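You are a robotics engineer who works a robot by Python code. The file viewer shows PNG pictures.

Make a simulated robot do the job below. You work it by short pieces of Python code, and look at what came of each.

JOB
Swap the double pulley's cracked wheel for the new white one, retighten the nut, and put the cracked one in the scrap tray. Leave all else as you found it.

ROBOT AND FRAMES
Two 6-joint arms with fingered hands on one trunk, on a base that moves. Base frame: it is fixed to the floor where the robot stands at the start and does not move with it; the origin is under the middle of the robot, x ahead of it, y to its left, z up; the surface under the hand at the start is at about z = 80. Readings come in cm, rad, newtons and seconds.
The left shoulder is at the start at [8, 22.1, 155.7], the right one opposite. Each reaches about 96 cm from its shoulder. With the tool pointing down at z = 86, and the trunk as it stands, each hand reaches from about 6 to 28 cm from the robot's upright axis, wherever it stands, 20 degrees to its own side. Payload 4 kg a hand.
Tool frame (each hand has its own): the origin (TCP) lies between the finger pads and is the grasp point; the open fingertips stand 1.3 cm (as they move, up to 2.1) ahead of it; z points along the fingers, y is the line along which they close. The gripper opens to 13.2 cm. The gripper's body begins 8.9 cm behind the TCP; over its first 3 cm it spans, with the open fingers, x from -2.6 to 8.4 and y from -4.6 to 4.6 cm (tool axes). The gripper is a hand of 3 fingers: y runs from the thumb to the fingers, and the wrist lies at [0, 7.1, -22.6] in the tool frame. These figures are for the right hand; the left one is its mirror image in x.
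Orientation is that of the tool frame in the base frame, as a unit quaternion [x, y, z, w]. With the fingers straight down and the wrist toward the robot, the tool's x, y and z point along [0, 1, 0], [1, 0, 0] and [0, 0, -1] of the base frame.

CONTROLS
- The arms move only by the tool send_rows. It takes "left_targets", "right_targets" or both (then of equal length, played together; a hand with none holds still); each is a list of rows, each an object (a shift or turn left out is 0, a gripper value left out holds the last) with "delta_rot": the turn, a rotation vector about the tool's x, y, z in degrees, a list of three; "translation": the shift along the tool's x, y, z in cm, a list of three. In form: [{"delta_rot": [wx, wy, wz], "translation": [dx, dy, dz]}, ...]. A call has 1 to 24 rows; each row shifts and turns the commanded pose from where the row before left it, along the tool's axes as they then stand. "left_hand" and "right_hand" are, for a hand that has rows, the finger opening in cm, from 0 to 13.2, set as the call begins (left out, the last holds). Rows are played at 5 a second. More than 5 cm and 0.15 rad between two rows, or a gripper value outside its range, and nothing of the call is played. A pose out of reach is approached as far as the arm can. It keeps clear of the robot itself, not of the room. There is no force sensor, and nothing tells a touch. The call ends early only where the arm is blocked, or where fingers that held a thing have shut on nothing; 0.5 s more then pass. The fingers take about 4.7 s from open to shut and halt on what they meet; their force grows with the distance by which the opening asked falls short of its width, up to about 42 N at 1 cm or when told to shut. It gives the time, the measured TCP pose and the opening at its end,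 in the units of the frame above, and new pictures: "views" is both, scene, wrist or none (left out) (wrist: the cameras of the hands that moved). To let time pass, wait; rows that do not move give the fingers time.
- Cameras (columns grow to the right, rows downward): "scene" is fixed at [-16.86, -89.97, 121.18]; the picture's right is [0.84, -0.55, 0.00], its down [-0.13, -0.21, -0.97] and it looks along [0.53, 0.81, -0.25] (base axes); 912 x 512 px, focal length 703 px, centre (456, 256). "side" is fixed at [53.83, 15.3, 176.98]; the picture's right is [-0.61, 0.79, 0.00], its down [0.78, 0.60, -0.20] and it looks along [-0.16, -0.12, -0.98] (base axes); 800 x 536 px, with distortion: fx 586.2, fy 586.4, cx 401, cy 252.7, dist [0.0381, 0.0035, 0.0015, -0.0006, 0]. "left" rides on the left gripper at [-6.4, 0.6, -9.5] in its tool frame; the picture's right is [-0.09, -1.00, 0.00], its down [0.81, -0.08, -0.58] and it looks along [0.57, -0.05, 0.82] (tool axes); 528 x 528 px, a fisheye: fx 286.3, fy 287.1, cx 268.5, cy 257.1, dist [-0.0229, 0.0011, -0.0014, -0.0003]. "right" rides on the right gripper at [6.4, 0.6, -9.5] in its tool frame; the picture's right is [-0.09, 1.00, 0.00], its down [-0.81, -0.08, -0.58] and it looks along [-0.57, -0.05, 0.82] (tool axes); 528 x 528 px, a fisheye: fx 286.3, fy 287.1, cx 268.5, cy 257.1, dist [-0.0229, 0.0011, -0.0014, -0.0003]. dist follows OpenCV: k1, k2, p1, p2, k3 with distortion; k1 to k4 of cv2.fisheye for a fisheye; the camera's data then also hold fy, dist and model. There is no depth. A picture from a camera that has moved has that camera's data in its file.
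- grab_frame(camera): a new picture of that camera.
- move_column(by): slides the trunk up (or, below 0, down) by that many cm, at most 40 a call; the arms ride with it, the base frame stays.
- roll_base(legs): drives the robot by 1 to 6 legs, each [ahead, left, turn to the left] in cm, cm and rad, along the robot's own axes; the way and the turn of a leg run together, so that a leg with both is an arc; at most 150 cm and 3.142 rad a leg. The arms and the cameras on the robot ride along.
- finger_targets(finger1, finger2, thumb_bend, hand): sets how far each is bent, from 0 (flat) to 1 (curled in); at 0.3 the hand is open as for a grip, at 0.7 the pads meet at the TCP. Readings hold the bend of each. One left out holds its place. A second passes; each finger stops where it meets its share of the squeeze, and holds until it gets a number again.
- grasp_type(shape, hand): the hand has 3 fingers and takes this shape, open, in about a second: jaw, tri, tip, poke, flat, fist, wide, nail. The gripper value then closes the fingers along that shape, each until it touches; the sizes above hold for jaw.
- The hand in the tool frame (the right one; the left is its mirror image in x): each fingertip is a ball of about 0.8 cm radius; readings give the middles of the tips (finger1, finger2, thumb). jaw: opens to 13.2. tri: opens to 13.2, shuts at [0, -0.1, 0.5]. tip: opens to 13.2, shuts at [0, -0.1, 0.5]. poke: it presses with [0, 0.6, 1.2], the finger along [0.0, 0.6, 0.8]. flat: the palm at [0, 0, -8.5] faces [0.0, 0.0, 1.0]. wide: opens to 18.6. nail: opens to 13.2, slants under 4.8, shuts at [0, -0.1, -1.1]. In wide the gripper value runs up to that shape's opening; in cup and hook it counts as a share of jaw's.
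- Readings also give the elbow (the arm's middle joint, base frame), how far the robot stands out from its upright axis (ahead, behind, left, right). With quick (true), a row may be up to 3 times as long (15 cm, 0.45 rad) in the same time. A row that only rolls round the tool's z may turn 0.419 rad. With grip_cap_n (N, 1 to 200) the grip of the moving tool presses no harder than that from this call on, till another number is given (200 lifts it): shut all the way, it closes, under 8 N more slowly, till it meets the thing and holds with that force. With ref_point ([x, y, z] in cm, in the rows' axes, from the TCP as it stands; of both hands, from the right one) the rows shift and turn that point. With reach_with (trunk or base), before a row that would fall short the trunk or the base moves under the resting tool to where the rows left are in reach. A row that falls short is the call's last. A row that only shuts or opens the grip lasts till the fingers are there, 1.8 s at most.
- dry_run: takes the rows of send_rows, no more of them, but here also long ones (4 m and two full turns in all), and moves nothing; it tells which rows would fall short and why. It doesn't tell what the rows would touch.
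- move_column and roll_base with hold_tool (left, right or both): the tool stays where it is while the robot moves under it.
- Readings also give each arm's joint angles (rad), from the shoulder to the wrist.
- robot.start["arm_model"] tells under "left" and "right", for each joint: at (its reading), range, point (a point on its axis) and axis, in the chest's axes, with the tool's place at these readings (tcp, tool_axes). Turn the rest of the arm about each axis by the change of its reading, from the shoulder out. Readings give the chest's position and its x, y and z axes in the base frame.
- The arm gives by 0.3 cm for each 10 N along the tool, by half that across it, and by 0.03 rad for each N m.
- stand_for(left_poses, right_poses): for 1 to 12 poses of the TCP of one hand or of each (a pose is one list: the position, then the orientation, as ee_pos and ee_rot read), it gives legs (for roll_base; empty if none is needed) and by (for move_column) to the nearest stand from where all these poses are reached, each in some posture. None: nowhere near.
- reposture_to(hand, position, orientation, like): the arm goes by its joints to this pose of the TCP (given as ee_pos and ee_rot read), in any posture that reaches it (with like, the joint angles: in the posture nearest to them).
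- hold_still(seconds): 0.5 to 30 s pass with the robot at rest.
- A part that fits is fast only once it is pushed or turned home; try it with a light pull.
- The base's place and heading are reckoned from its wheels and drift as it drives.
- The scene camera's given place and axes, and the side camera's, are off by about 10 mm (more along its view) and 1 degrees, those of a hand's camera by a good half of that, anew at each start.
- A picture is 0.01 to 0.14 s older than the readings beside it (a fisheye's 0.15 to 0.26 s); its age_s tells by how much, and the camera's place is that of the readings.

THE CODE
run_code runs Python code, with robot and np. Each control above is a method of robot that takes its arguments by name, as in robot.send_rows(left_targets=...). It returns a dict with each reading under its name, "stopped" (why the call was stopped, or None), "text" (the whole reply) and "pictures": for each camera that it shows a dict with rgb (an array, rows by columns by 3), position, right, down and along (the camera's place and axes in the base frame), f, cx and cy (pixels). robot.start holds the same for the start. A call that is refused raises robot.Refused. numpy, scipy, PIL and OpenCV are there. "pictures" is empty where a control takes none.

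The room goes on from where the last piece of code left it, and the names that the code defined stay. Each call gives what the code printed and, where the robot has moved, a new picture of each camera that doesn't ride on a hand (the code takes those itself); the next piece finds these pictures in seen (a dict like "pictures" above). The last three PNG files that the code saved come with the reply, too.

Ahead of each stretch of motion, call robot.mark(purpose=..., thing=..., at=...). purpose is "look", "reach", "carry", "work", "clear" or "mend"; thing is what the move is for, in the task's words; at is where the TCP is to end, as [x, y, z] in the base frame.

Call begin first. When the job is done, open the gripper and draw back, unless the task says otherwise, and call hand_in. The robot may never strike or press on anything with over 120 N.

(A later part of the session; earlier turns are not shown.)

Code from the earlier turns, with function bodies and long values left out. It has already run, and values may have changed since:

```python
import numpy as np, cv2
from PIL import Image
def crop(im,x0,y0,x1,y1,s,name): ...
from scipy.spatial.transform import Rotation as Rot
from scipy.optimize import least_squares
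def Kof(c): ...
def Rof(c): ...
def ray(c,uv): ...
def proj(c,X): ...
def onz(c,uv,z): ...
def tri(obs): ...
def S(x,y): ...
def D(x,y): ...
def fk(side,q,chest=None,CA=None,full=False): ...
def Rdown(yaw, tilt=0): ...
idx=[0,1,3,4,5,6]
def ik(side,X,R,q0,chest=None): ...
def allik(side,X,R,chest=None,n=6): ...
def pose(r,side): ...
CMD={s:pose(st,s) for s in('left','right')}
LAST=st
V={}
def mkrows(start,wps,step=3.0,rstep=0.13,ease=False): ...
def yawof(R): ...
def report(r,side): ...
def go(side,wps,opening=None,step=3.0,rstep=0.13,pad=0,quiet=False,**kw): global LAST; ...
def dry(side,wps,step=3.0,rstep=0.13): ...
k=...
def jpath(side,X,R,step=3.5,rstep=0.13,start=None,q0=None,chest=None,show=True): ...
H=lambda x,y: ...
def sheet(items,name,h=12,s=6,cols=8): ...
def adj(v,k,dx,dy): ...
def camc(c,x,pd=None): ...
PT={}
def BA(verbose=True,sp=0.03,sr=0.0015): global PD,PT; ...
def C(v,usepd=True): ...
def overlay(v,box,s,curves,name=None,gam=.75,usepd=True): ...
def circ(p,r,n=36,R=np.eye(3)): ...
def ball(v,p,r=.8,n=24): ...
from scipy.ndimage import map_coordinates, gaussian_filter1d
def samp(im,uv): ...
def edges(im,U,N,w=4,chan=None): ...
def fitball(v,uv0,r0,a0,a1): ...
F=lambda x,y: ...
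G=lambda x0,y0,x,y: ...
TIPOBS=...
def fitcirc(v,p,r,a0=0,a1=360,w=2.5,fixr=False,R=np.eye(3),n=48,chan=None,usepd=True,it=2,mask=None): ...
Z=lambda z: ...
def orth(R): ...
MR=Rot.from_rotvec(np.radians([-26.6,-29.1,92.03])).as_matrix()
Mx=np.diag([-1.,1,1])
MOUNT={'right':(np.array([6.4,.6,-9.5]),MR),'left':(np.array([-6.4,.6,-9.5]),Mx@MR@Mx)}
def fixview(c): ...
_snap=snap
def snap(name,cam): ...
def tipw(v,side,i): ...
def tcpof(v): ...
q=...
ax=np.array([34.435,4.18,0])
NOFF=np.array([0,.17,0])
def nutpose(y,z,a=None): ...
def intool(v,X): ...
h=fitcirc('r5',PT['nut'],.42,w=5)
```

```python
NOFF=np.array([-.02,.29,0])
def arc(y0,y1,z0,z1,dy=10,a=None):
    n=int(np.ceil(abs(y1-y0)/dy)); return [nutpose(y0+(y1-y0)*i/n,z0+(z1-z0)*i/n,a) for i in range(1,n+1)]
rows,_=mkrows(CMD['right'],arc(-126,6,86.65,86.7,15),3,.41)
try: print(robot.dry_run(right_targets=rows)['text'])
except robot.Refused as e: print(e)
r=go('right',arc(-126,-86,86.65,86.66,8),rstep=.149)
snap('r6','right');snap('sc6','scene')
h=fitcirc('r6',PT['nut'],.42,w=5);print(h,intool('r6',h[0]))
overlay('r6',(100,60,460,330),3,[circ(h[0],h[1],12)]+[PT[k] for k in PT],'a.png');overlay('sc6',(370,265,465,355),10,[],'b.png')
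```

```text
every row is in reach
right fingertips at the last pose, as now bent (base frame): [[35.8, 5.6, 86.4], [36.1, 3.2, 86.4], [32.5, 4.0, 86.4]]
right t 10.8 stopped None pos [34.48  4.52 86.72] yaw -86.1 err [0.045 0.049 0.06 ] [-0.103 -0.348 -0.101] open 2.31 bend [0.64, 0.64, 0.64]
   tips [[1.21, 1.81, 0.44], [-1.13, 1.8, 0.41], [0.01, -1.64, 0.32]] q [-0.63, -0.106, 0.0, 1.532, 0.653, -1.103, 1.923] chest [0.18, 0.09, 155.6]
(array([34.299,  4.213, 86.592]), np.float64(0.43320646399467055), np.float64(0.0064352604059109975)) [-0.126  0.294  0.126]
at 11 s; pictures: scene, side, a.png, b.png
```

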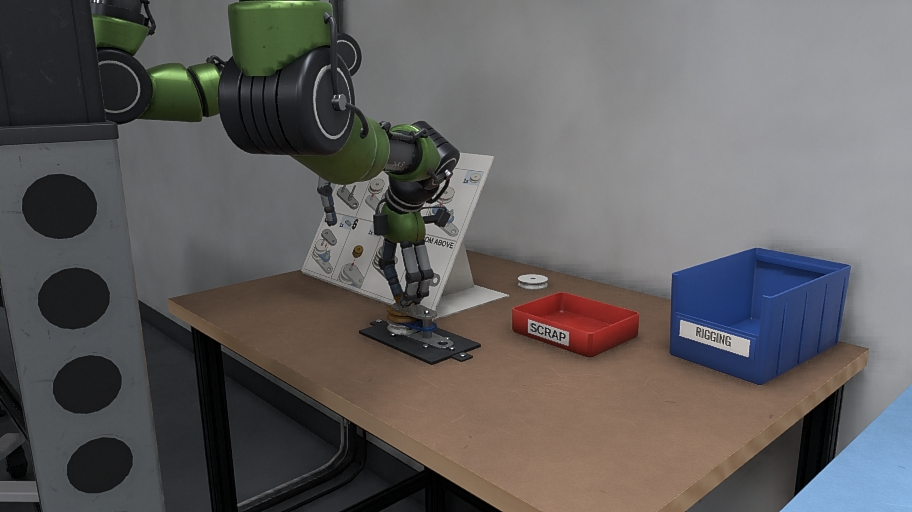

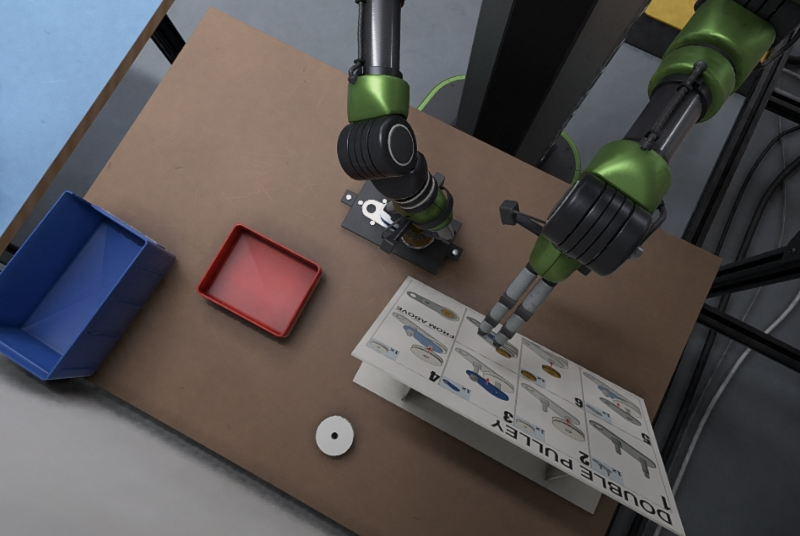

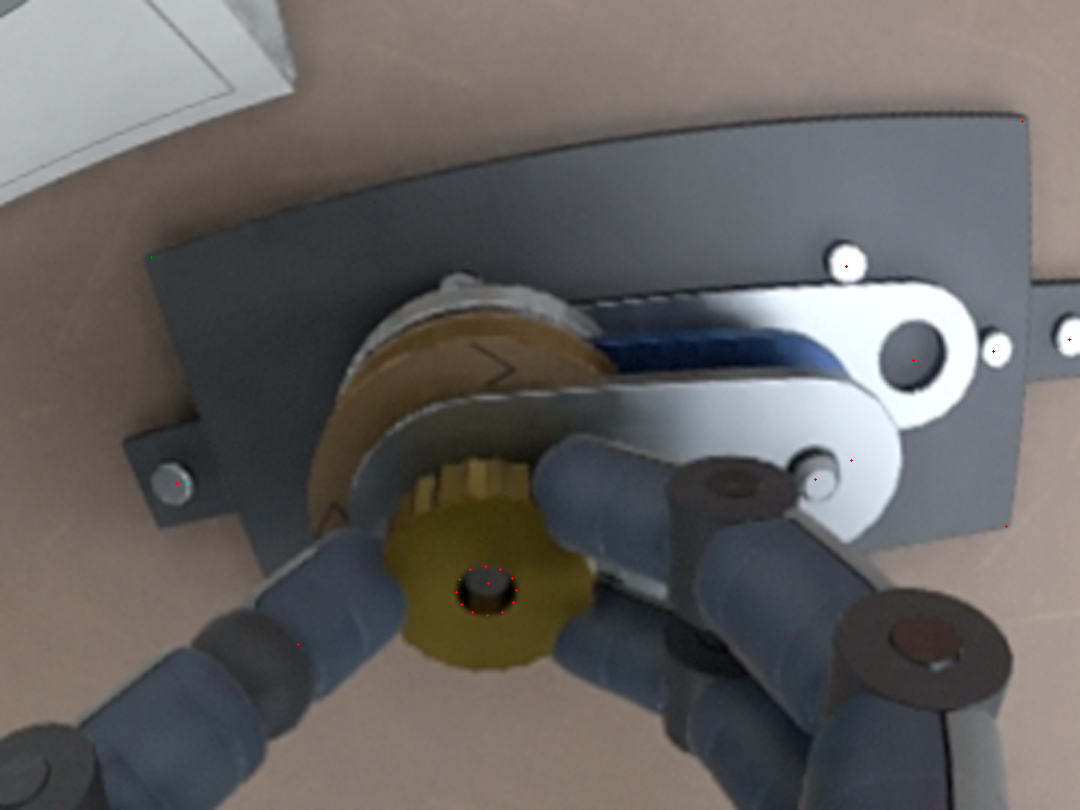

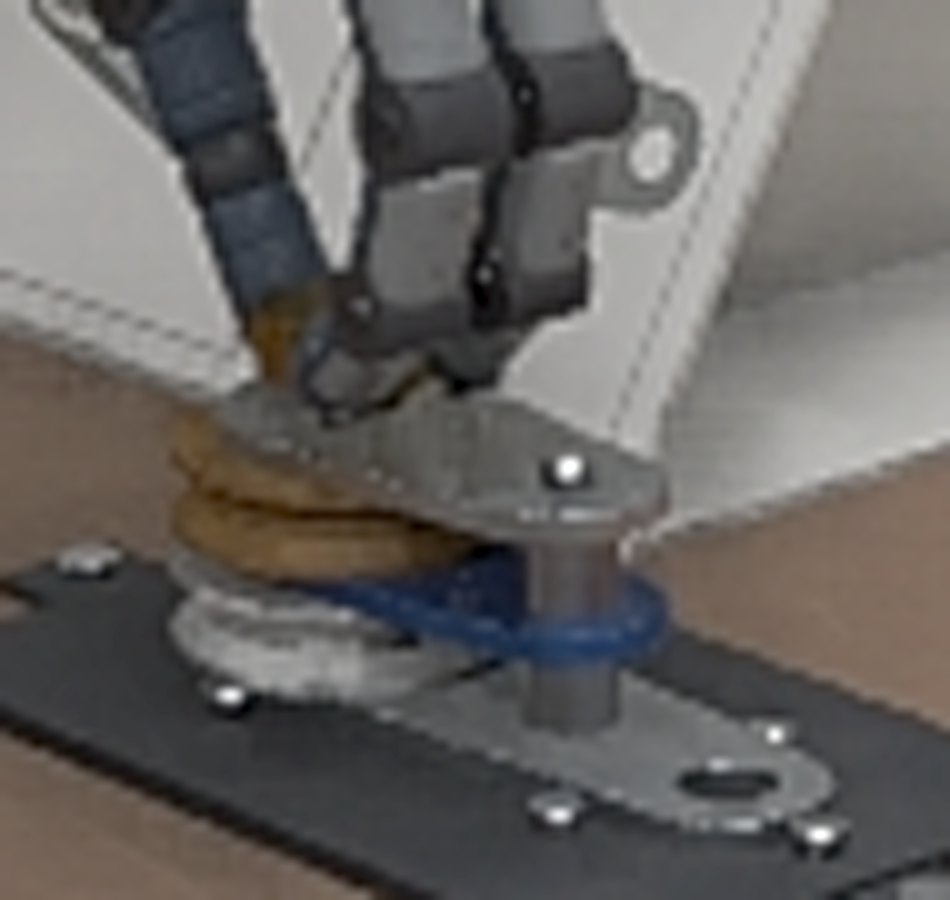

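```python
r=go('right',arc(-86,6,86.66,86.71,13.2),rstep=.41)
snap('r7','right');snap('sc7','scene')
def strip(vs,box,s,name,gam=.6,cols=3):
    T=[overlay(v,box,s,[],gam=gam) for v in vs]
    for t,v in zip(T,vs): cv2.putText(t,v,(4,16),0,.6,(0,255,0),1)
    cols=min(cols,len(T))
    while len(T)%cols: T.append(T[0]*0)
    Image.fromarray(np.vstack([np.hstack(T[i:i+cols]) for i in range(0,len(T),cols)])).save(name)
strip(['r5','r6','r7'],(222,205,302,290),6,'a.png')
overlay('r7',(0,0,528,400),2,[PT[k] for k in PT],'b.png')
strip(['sc3','sc6','sc7'],(380,280,460,350),6,'c.png',gam=.8)
```

```text
right t 12.8 stopped None pos [34.07  4.29 86.63] yaw 5.9 err [-0.074  0.12  -0.08 ] [ 0.094 -0.238 -0.085] open 2.28 bend [0.64, 0.64, 0.64]
   tips [[1.21, 1.81, 0.44], [-1.13, 1.8, 0.41], [0.01, -1.64, 0.32]] q [-0.688, 0.157, 0.0, 1.23, 0.389, -1.967, 0.628] chest [0.21, 0.09, 155.61]
at 13 s; pictures: scene, side, a.png, b.png, c.png
```

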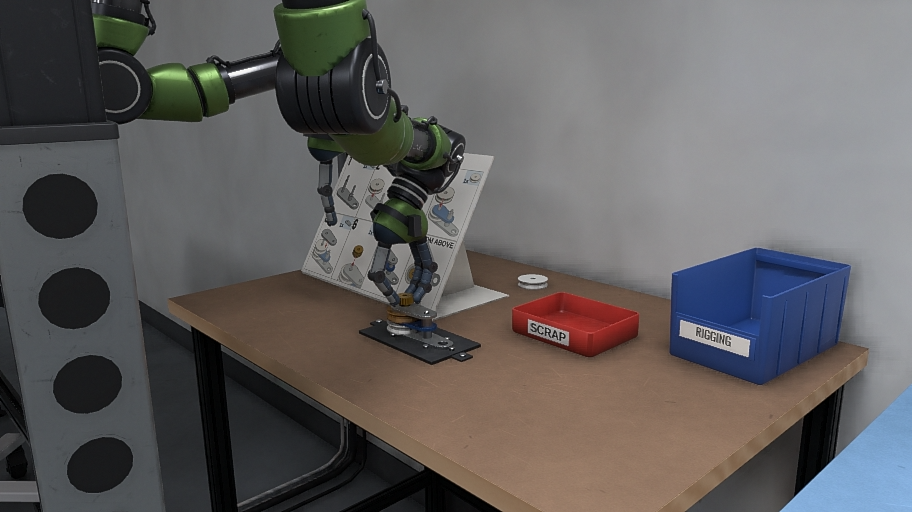

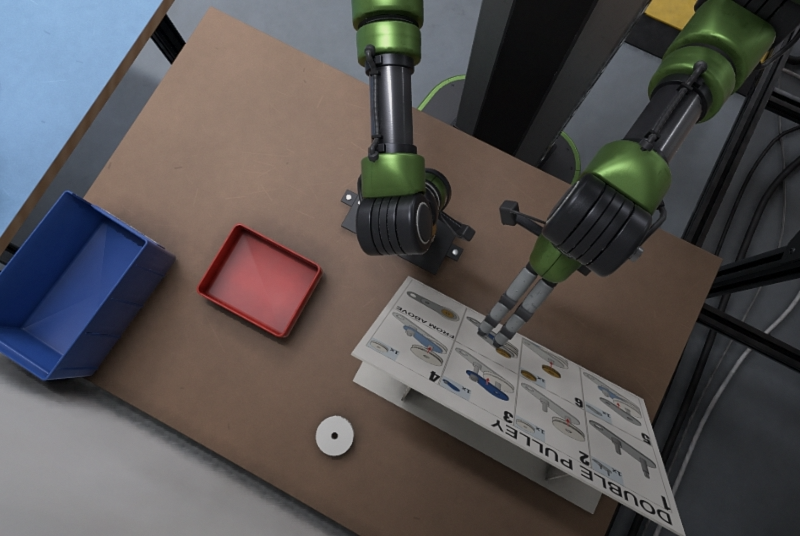

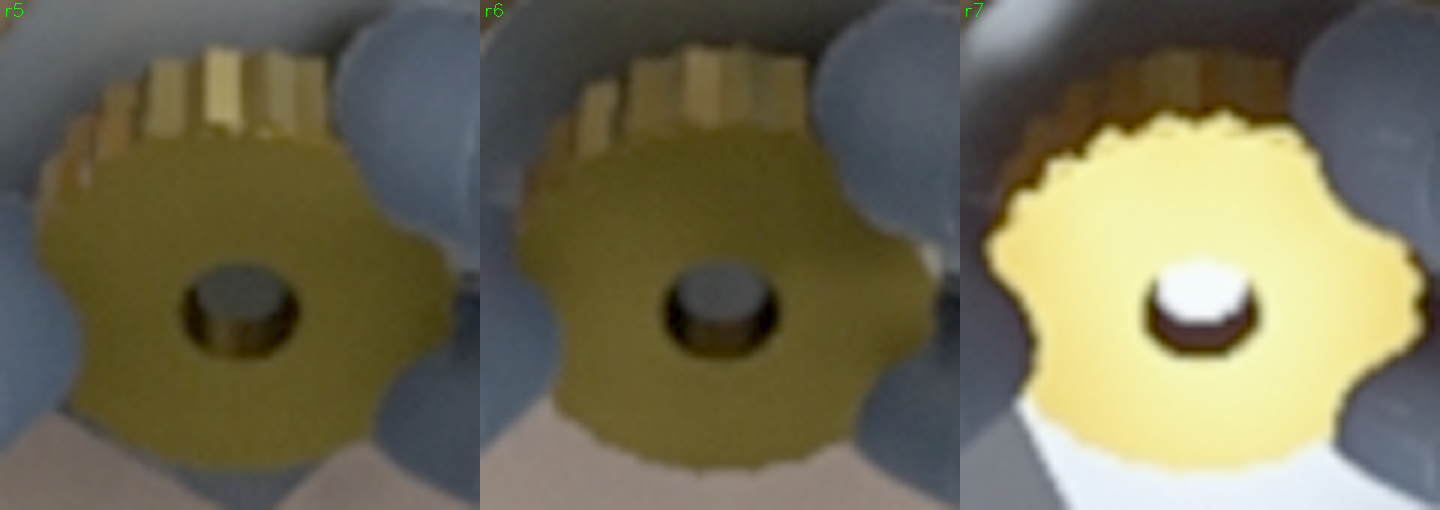

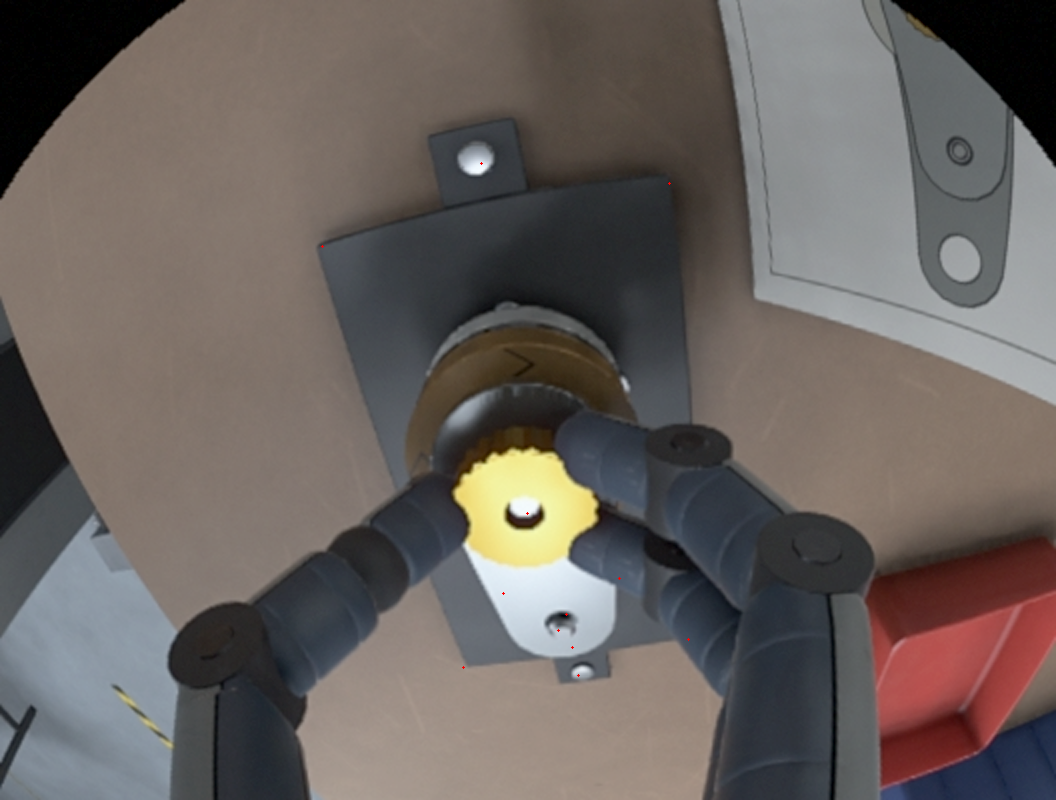

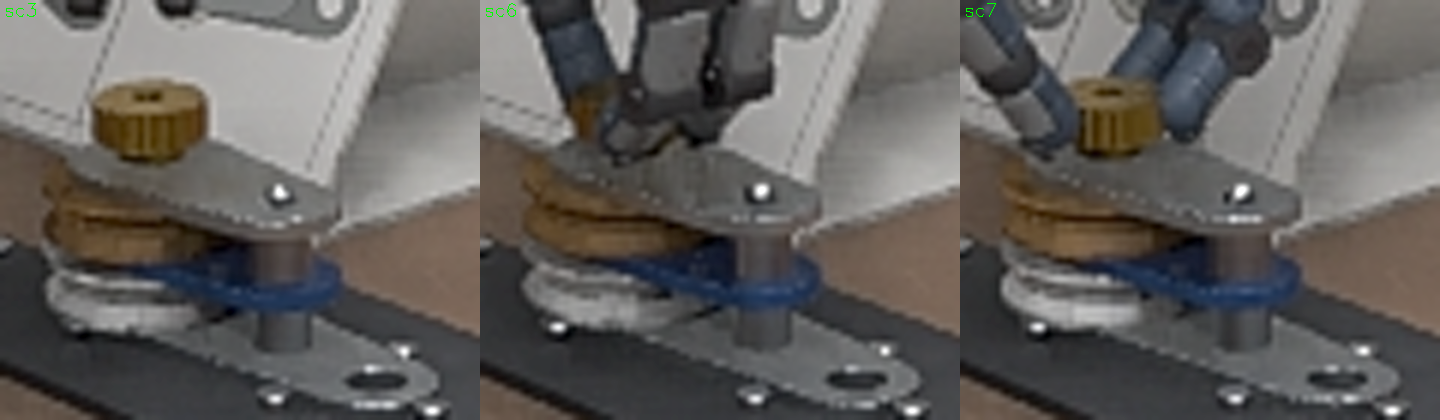

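```python
def here(s='right'): return (CMD[s][0].copy(),CMD[s][1].copy())
NOFF=np.array([0,.24,0])
zz=86.71
r=go('right',[here()]+arc(6,-126,zz,zz,16.5),opening=3.7,rstep=.41)
snap('o2','right');snap('so2','scene')
r=go('right',[here()]+arc(-126,6,zz,zz+.03,13.2),opening=1.8,rstep=.41,grip_cap_n=14)
snap('g2','right');snap('sg2','scene')
strip(['r4','o2','r5','r7','g2'],(222,205,302,290),6,'a.png')
strip(['sc3','sc7','sg2','sc4','so2'],(380,280,460,350),6,'c.png',gam=.8)
```

```text
right t 16.1 stopped None pos [34.62  4.46 86.78] yaw -126.1 err [0.044 0.086 0.07 ] [ 0.436 -0.142 -0.109] open 3.66 bend [0.59, 0.59, 0.59]
   tips [[1.19, 2.57, 0.5], [-1.18, 2.66, 0.57], [0.03, -2.69, 0.36]] q [-0.747, -0.178, 0.0, 1.602, 0.188, -0.737, 2.852] chest [0.13, 0.08, 155.65]
right t 19.8 stopped None pos [34.13  4.18 86.86] yaw 5.9 err [-0.066  0.025  0.12 ] [-0.085  0.077 -0.085] open 2.21 bend [0.64, 0.64, 0.64]
   tips [[1.16, 1.88, 0.56], [-1.19, 1.86, 0.51], [0.01, -1.83, 0.33]] q [-0.682, 0.161, 0.0, 1.23, 0.393, -1.974, 0.625] chest [0.15, 0.07, 155.66]
at 20 s; pictures: scene, side, a.png, c.png
```

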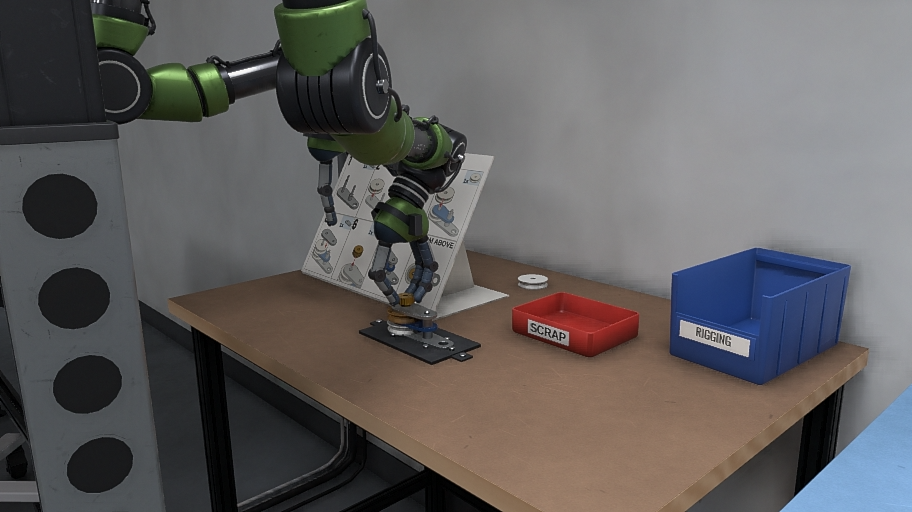

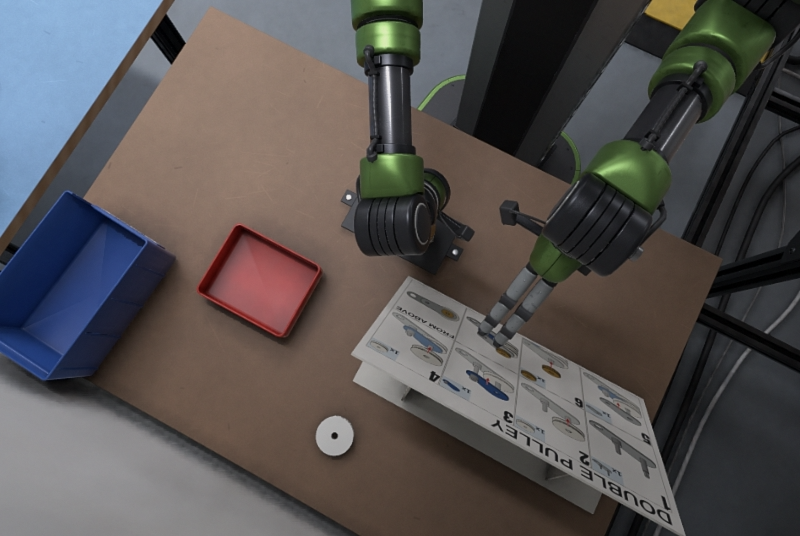

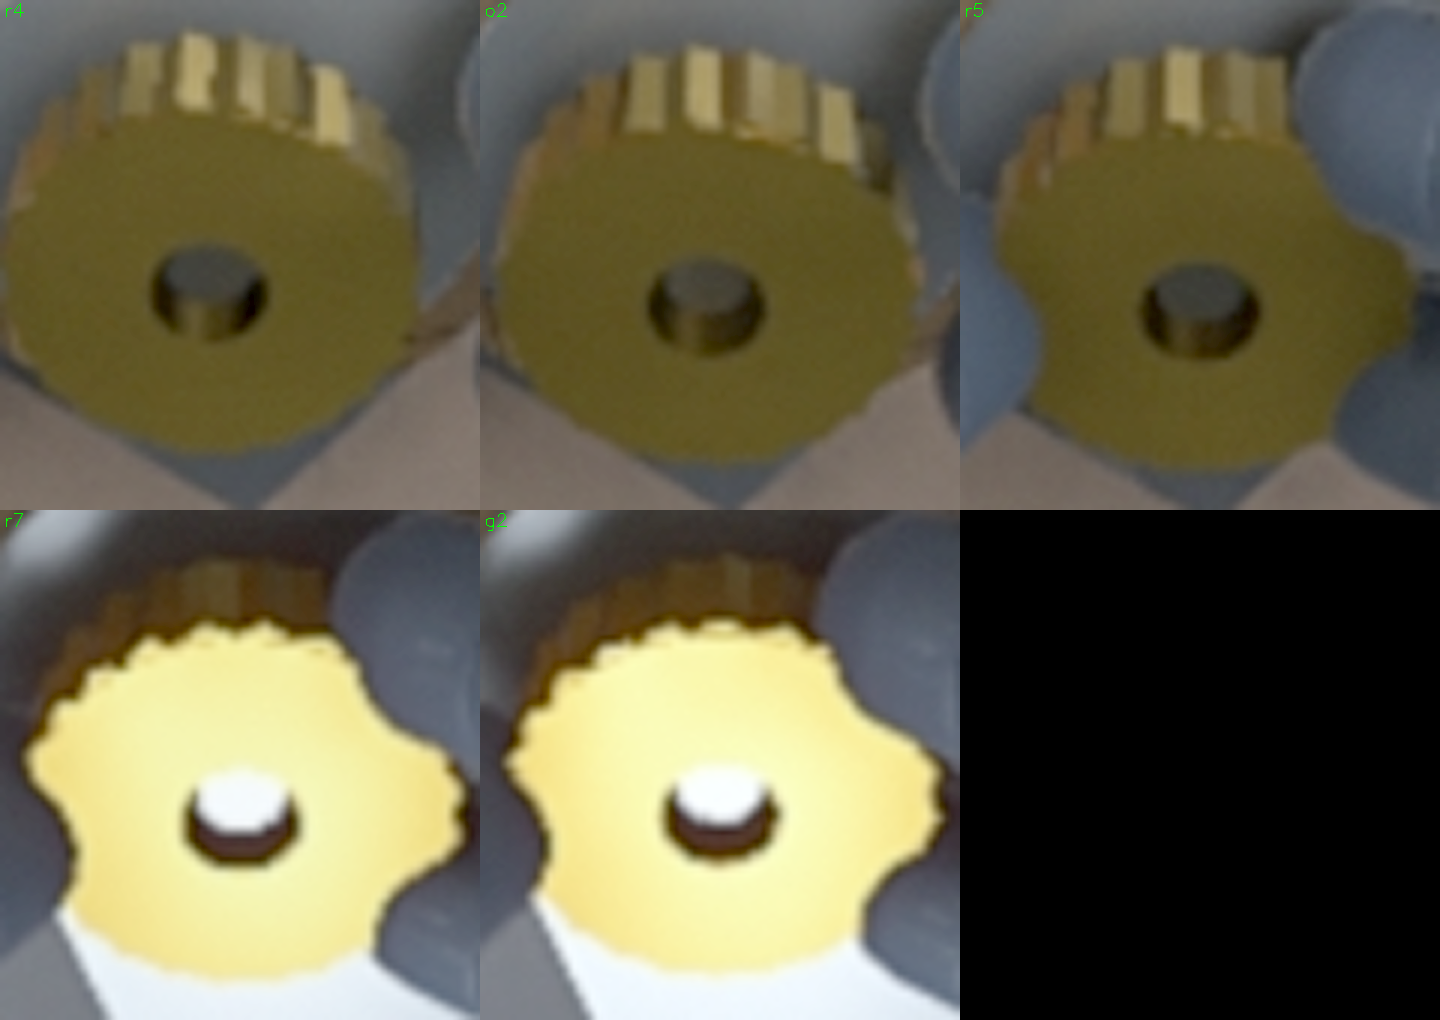

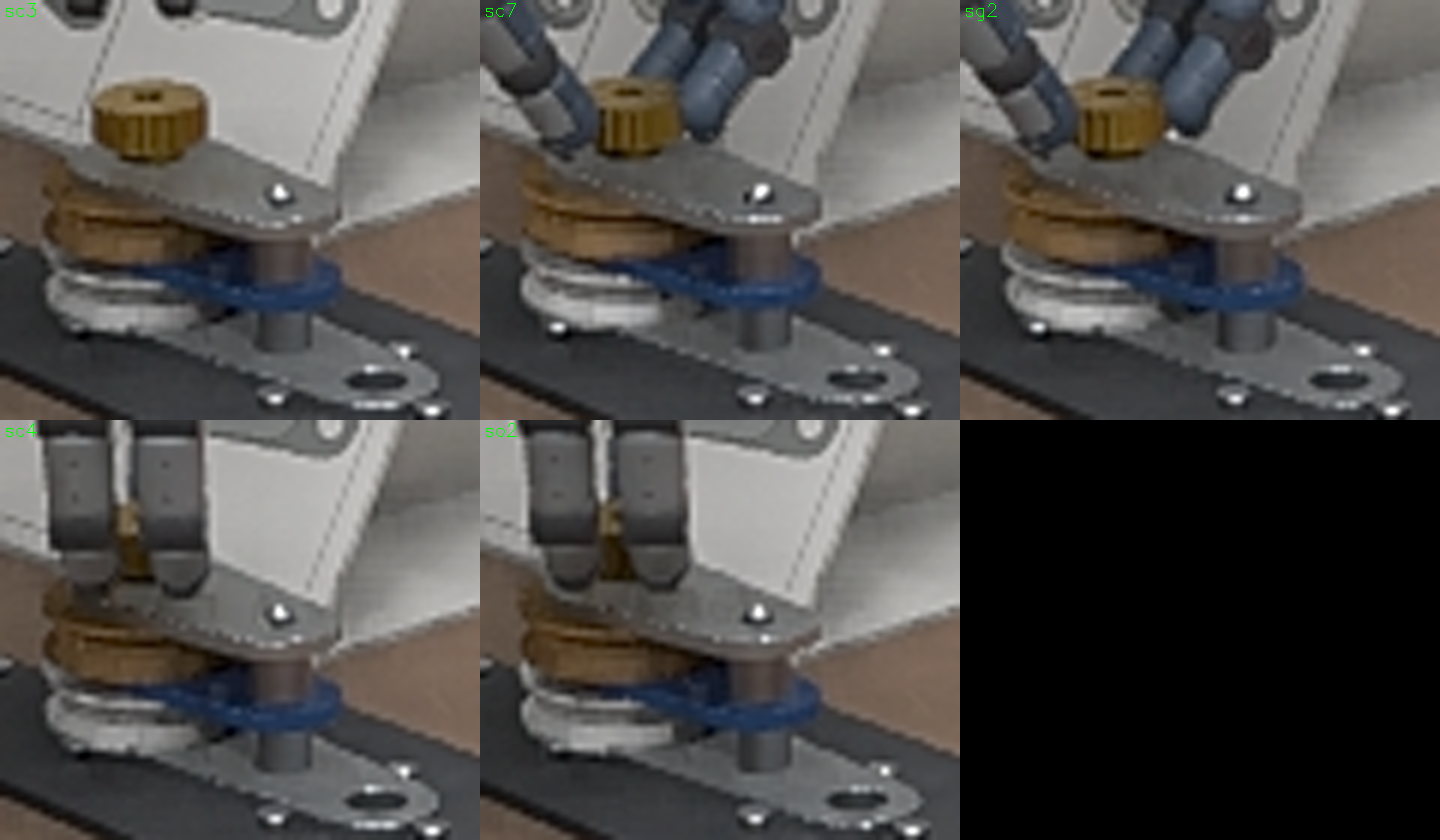

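```python
def stud(v,zt=None):
    p,R=V[v]['tcp']; c=C(v,False)
    X=p+R@np.array([-.05,.24,.05]) if zt is None else np.r_[(p+R@np.array([0,.24,0]))[:2],zt]
    h,r,e=fitcirc(v,X,.42,50,310,w=4,R=R,chan=[1,1,-.5],usepd=False)
    s=np.linspace(-.6,.6,121); pr=samp(V[v]['rgb'],proj(c,h+s[:,None]*R[:,0]))
    g=gaussian_filter1d(pr[:,2],3,order=1); j=g.argmax()
    return dict(hole=intool(v,h).round(3),r=round(r,3),edge=round(s[j],3),px=proj(c,h).round(1))
for v in('r4','o2','r5','r6','r7','g2'): print(v,stud(v))
NOFF=np.array([0,.26,0])
def stroke(k,z,lift=.14):
    go('right',[here()]+arc(6,-126,z,z,16.5),opening=3.7,rstep=.41,quiet=True)
    snap(f'o{k}','right');snap(f'so{k}','scene')
    go('right',[here()]+arc(-126,6,z,z+lift,13.2),opening=1.8,rstep=.41,grip_cap_n=14)
    snap(f'g{k}','right');snap(f'sg{k}','scene')
    for v in(f'o{k}',f'g{k}'): print(v,stud(v))
stroke(3,86.72)
strip(['r7','g2','g3'],(222,205,302,290),6,'a.png')
strip(['sc3','sg2','sg3'],(380,280,460,350),6,'c.png',gam=.8)
```

```text
r4 {'hole': array([0.1  , 0.094, 0.05 ]), 'r': np.float64(0.415), 'edge': np.float64(-0.1), 'px': array([256.4, 253.7])}
o2 {'hole': array([-0.028,  0.202,  0.05 ]), 'r': np.float64(0.424), 'edge': np.float64(-0.03), 'px': array([259.3, 256. ])}
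r5 {'hole': array([-0.075,  0.294,  0.05 ]), 'r': np.float64(0.427), 'edge': np.float64(-0.05), 'px': array([261.5, 256.7])}
r6 {'hole': array([-0.073,  0.302,  0.05 ]), 'r': np.float64(0.427), 'edge': np.float64(-0.07), 'px': array([261.7, 256.6])}
r7 {'hole': array([-0.065,  0.301,  0.05 ]), 'r': np.float64(0.426), 'edge': np.float64(-0.07), 'px': array([261.7, 256.5])}
g2 {'hole': array([-0.016,  0.303,  0.05 ]), 'r': np.float64(0.42), 'edge': np.float64(-0.06), 'px': array([261.6, 255.5])}
right t 26.5 stopped None pos [34.2   4.19 86.91] yaw 6.0 err [0.024 0.037 0.05 ] [ 0.17  -0.153  0.   ] open 2.28 bend [0.64, 0.64, 0.63]
   tips [[1.18, 1.8, 0.55], [-1.19, 1.77, 0.54], [0.01, -1.83, 0.38]] q [-0.682, 0.155, 0.0, 1.237, 0.391, -1.972, 0.623] chest [0.3, -0.03, 155.71]
o3 {'hole': array([-0.022,  0.275,  0.05 ]), 'r': np.float64(0.431), 'edge': np.float64(-0.03), 'px': array([261. , 255.7])}
g3 {'hole': array([-0.055,  0.223,  0.05 ]), 'r': np.float64(0.417), 'edge': np.float64(-0.01), 'px': array([259.8, 256.4])}
at 27 s; pictures: scene, side, a.png, c.png
```

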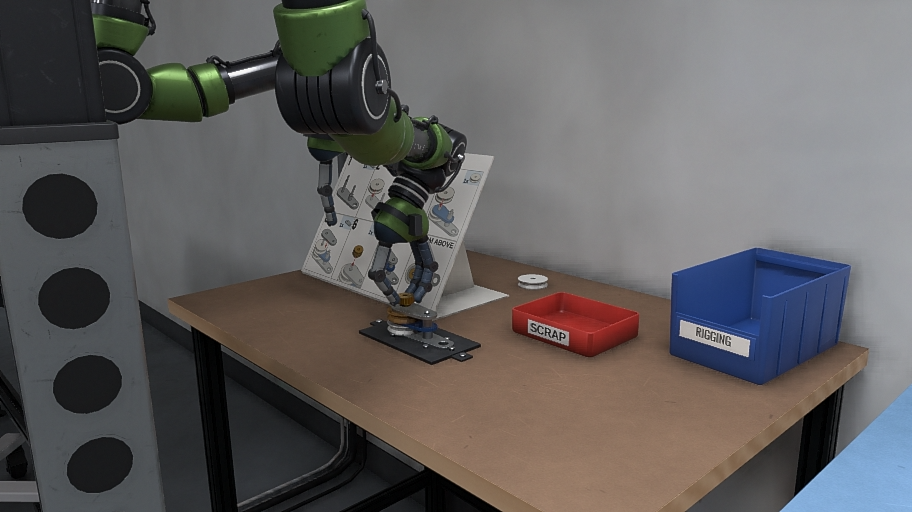

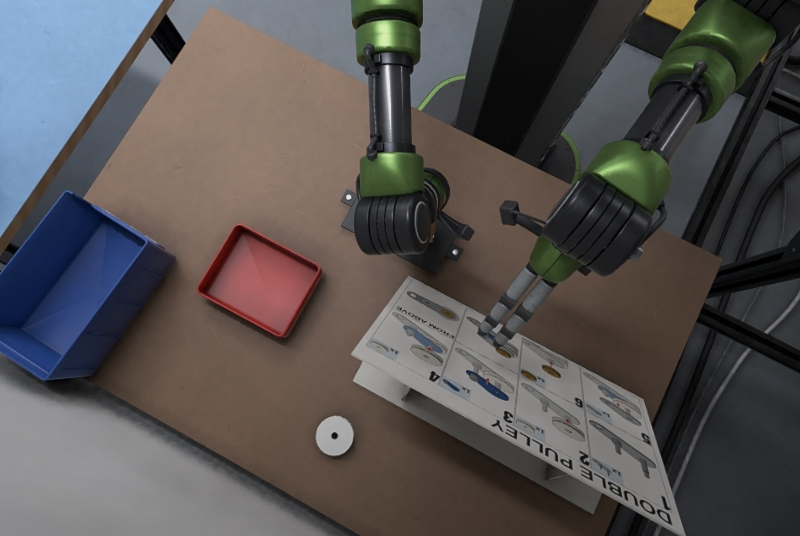

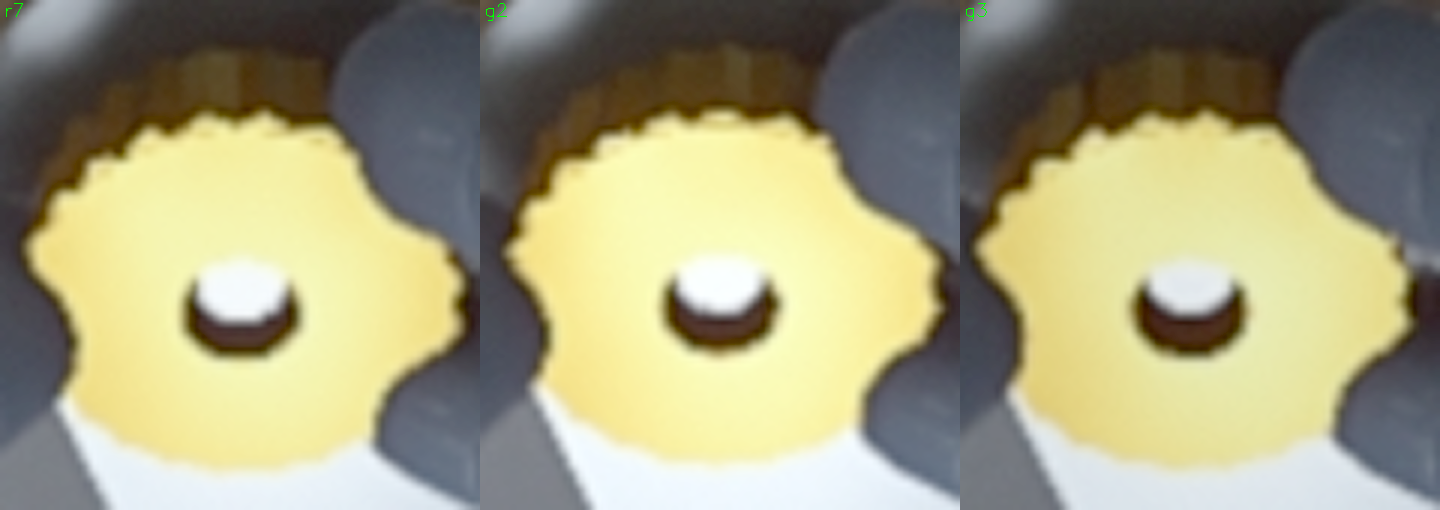

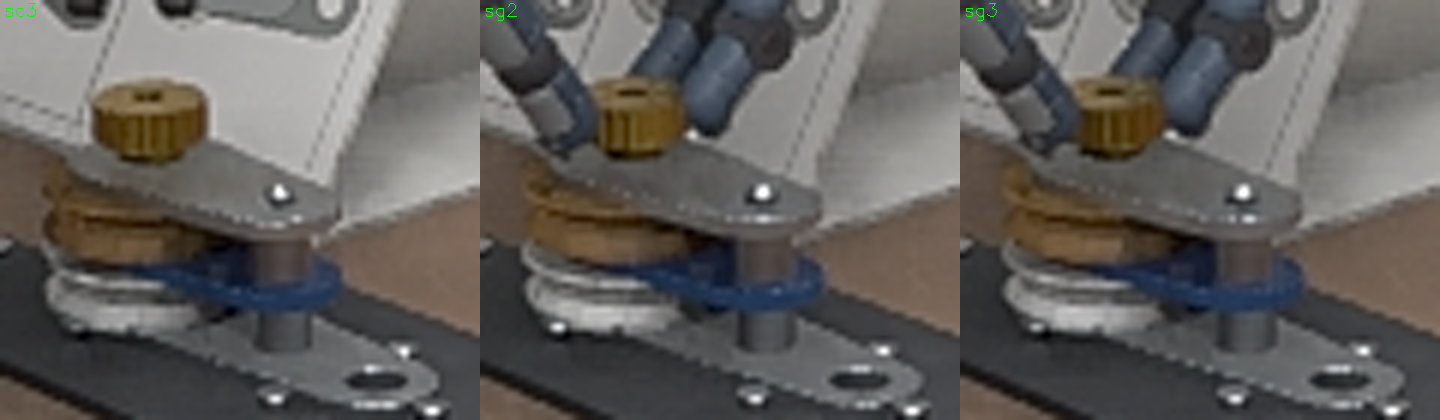

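```python
def shift(v0,v1,box):
    x0,y0,x1,y1=box; yy,xx=np.mgrid[y0:y1,x0:x1]; U=np.stack([xx,yy],-1).astype(float)
    A=cv2.GaussianBlur(V[v0]['rgb'].astype(float),(0,0),.8);B=cv2.GaussianBlur(V[v1]['rgb'].astype(float),(0,0),.8); a=samp(A,U)
    best=min((least_squares(lambda x:(samp(B,U+x[:2])*x[2]+x[3]-a).ravel(),[0.01,dy,1,0],loss='soft_l1',f_scale=5) for dy in(.01,-1.5,-3)),key=lambda s:s.cost)
    return (best.x[:2]*[1,-1]*.157).round(2)
def lifts(v): print(v,'nut',shift('sg2',v,(398,291,412,305)),'wheels',shift('sg2',v,(385,313,410,338)),'pin end',shift('sg2',v,(420,308,440,340)),'eye',shift('sg2',v,(436,340,454,348)))
for v in('sc3','sc7','sg3'): lifts(v)
stroke(4,86.77,.3); lifts('sg4')
strip(['g2','g3','g4'],(222,205,302,290),6,'a.png')
strip(['sg2','sg3','sg4'],(380,280,460,350),6,'c.png',gam=.8)
```

```text
sc3 nut [-0.2  -0.14] wheels [-0.02 -0.03] pin end [-0.05 -0.03] eye [-0.09 -0.02]
sc7 nut [-0.02  0.  ] wheels [-0.07  0.07] pin end [-0.05  0.03] eye [-0.09  0.05]
sg3 nut [0.04 0.02] wheels [-0.01 -0.02] pin end [ 0. -0.] eye [ 0.   -0.01]
right t 33.6 stopped None pos [34.26  4.07 86.99] yaw 5.8 err [ 0.084 -0.083 -0.08 ] [ 0.017 -0.324 -0.162] open 2.29 bend [0.64, 0.63, 0.64]
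   tips [[1.16, 1.86, 0.41], [-1.12, 2.01, 0.56], [-0.04, -1.73, 0.39]] q [-0.682, 0.154, 0.0, 1.248, 0.393, -1.976, 0.63] chest [0.17, 0.04, 155.63]
o4 {'hole': array([-0.05 ,  0.251,  0.05 ]), 'r': np.float64(0.428), 'edge': np.float64(0.01), 'px': array([260.5, 256.3])}
g4 {'hole': array([-0.075,  0.265,  0.05 ]), 'r': np.float64(0.414), 'edge': np.float64(0.02), 'px': array([260.9, 256.7])}
sg4 nut [0.08 0.21] wheels [0.01 0.14] pin end [0.06 0.03] eye [0.02 0.01]
at 34 s; pictures: scene, side, a.png, c.png
```

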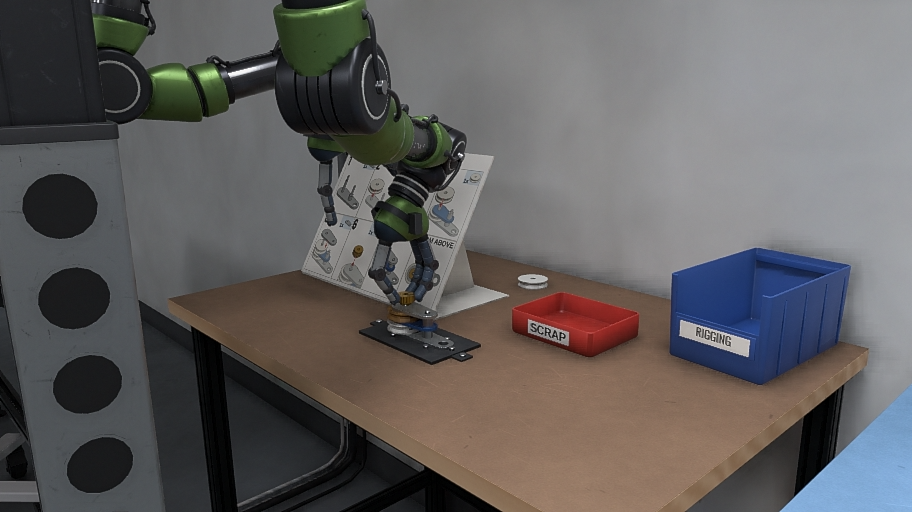

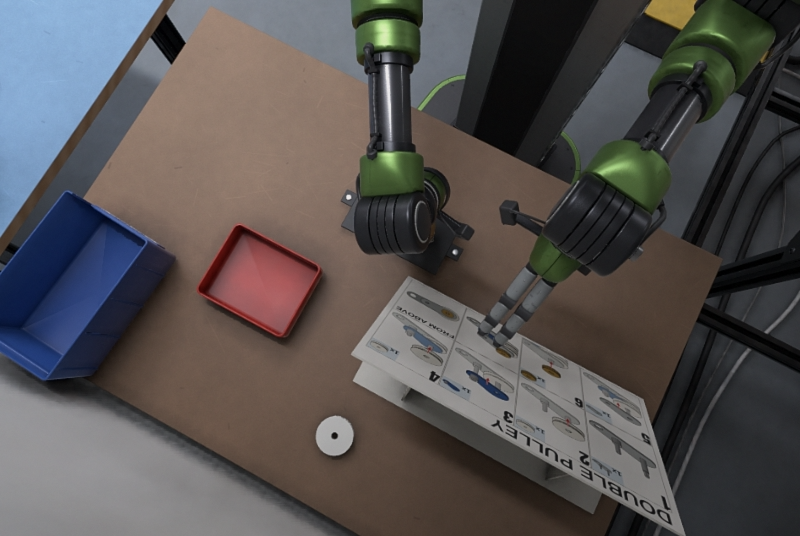

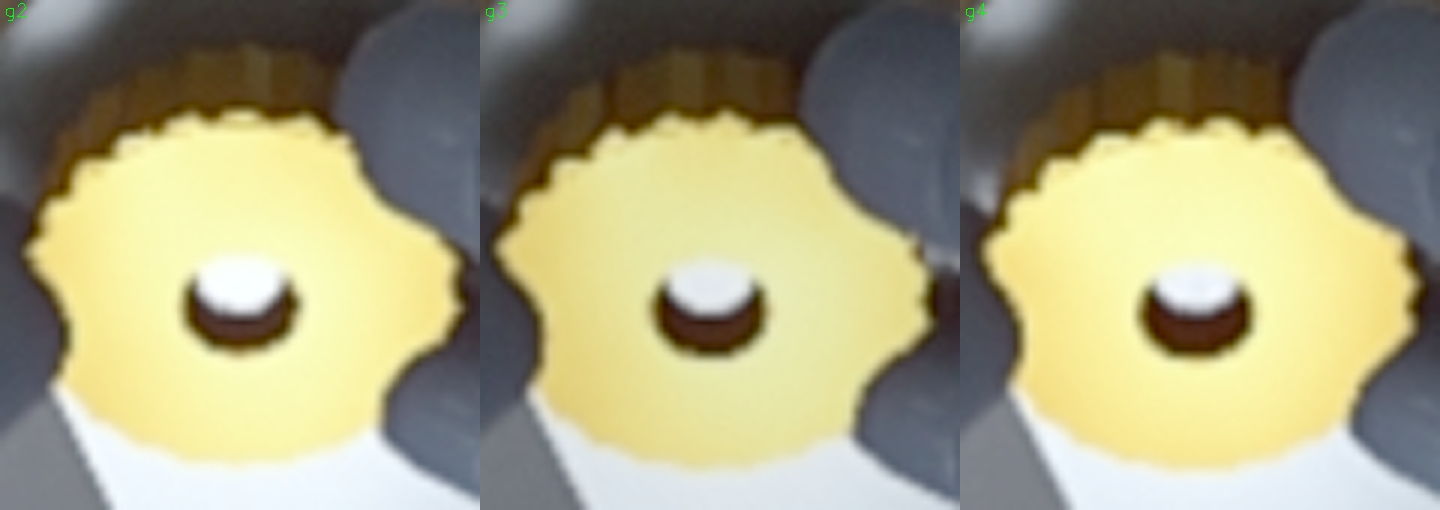

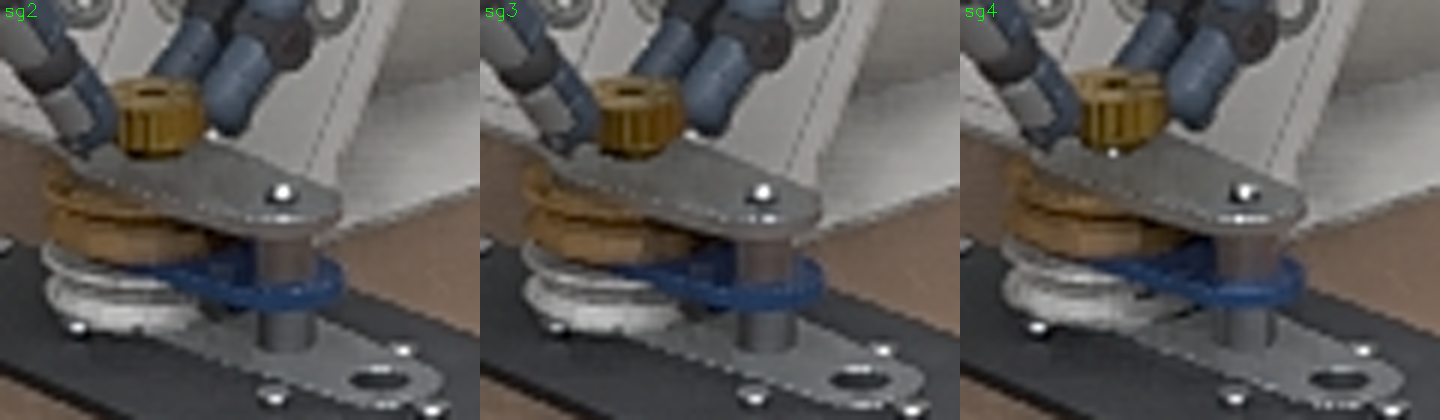

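```python
prev=.02
for k in range(5,9):
    stroke(k,86.77+.046*(k-4),.3); lifts(f'sg{k}')
    e=stud(f'g{k}')['edge']; w=shift('sg2',f'sg{k}',(385,313,410,338))[1]
    if LAST['stopped'] or e-prev>.075 or e<prev-.03 or w<.06 or w>.3: break
    prev=e
K=k
strip([f'g{i}' for i in range(4,K+1)],(222,205,302,290),6,'a.png')
strip([f'sg{i}' for i in range(4,K+1)],(380,280,460,350),6,'c.png',gam=.8)
```

```text
Traceback (most recent call last):
  File "code23", line 4, in <module>
    stroke(k,86.77+.046*(k-4),.3); lifts(f'sg{k}')
    ~~~~~~^^^^^^^^^^^^^^^^^^^^^^^
  File "code21", line 12, in stroke
    go('right',[here()]+arc(6,-126,z,z,16.5),opening=3.7,rstep=.41,quiet=True)
    ~~^^^^^^^^^^^^^^^^^^^^^^^^^^^^^^^^^^^^^^^^^^^^^^^^^^^^^^^^^^^^^^^^^^^^^^^^
  File "code5", line 30, in go
    r=robot.send_rows(**a,**kw)
Refused: row 2 steps farther than a row can; nothing moved
at 34 s; pictures: scene, side
```

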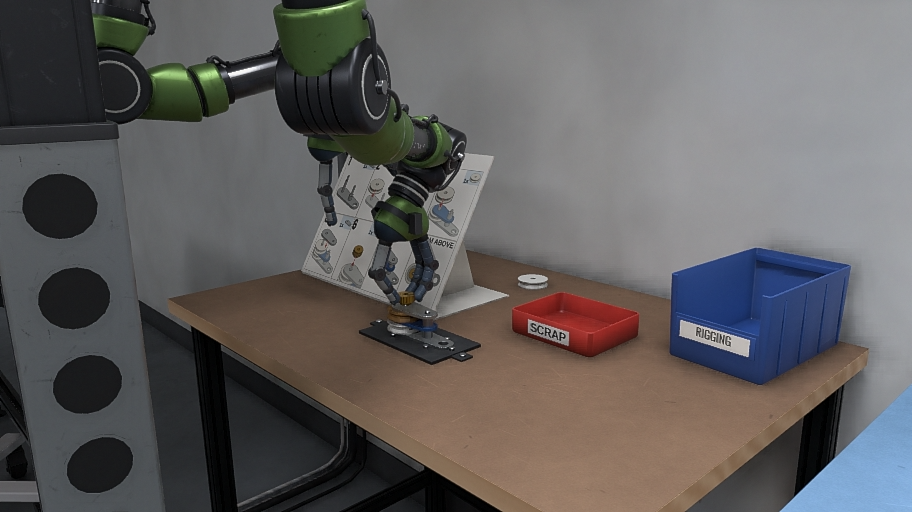

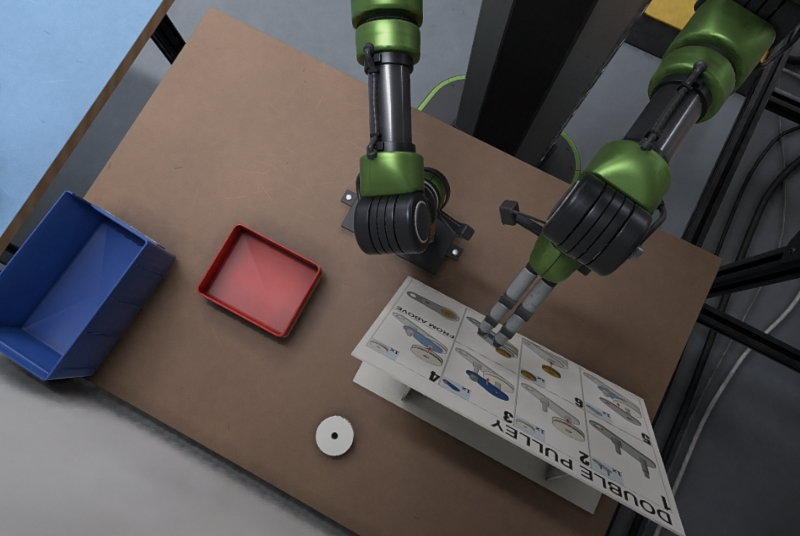

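```python
def stroke(k,z,lift=.3):
    go('right',[here()]+arc(6,-126,CMD['right'][0][2],z,16.5),opening=3.7,rstep=.41,quiet=True)
    snap(f'o{k}','right');snap(f'so{k}','scene')
    go('right',[here()]+arc(-126,6,z,z+lift,13.2),opening=1.8,rstep=.41,grip_cap_n=14)
    snap(f'g{k}','right');snap(f'sg{k}','scene')
    for v in(f'o{k}',f'g{k}'): print(v,stud(v))
prev=.02
for k in range(5,9):
    stroke(k,86.77+.046*(k-4),.3); lifts(f'sg{k}')
    e=stud(f'g{k}')['edge']; w=shift('sg2',f'sg{k}',(385,313,410,338))[1]
    if LAST['stopped'] or e-prev>.075 or e<prev-.03 or w<.06 or w>.3: break
    prev=e
K=k
strip([f'g{i}' for i in range(4,K+1)],(222,205,302,290),6,'a.png')
strip([f'sg{i}' for i in range(4,K+1)],(380,280,460,350),6,'c.png',gam=.8)
```

```text
right t 40.5 stopped None pos [34.22  4.19 87.12] yaw 6.0 err [0.044 0.037 0.004] [0.162 0.008 0.   ] open 2.25 bend [0.64, 0.64, 0.63]
   tips [[1.18, 1.84, 0.51], [-1.19, 1.73, 0.43], [-0.05, -1.97, 0.31]] q [-0.681, 0.15, 0.0, 1.251, 0.393, -1.981, 0.625] chest [0.22, 0.16, 155.76]
o5 {'hole': array([-0.01 ,  0.236,  0.05 ]), 'r': np.float64(0.42), 'edge': np.float64(0.03), 'px': array([260. , 255.6])}
g5 {'hole': array([0.008, 0.18 , 0.05 ]), 'r': np.float64(0.409), 'edge': np.float64(0.07), 'px': array([258.7, 255.3])}
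sg5 nut [-0.07  0.18] wheels [0.01 0.03] pin end [-0.02 -0.01] eye [ 0.01 -0.01]
at 40 s; pictures: scene, side, a.png, c.png
```

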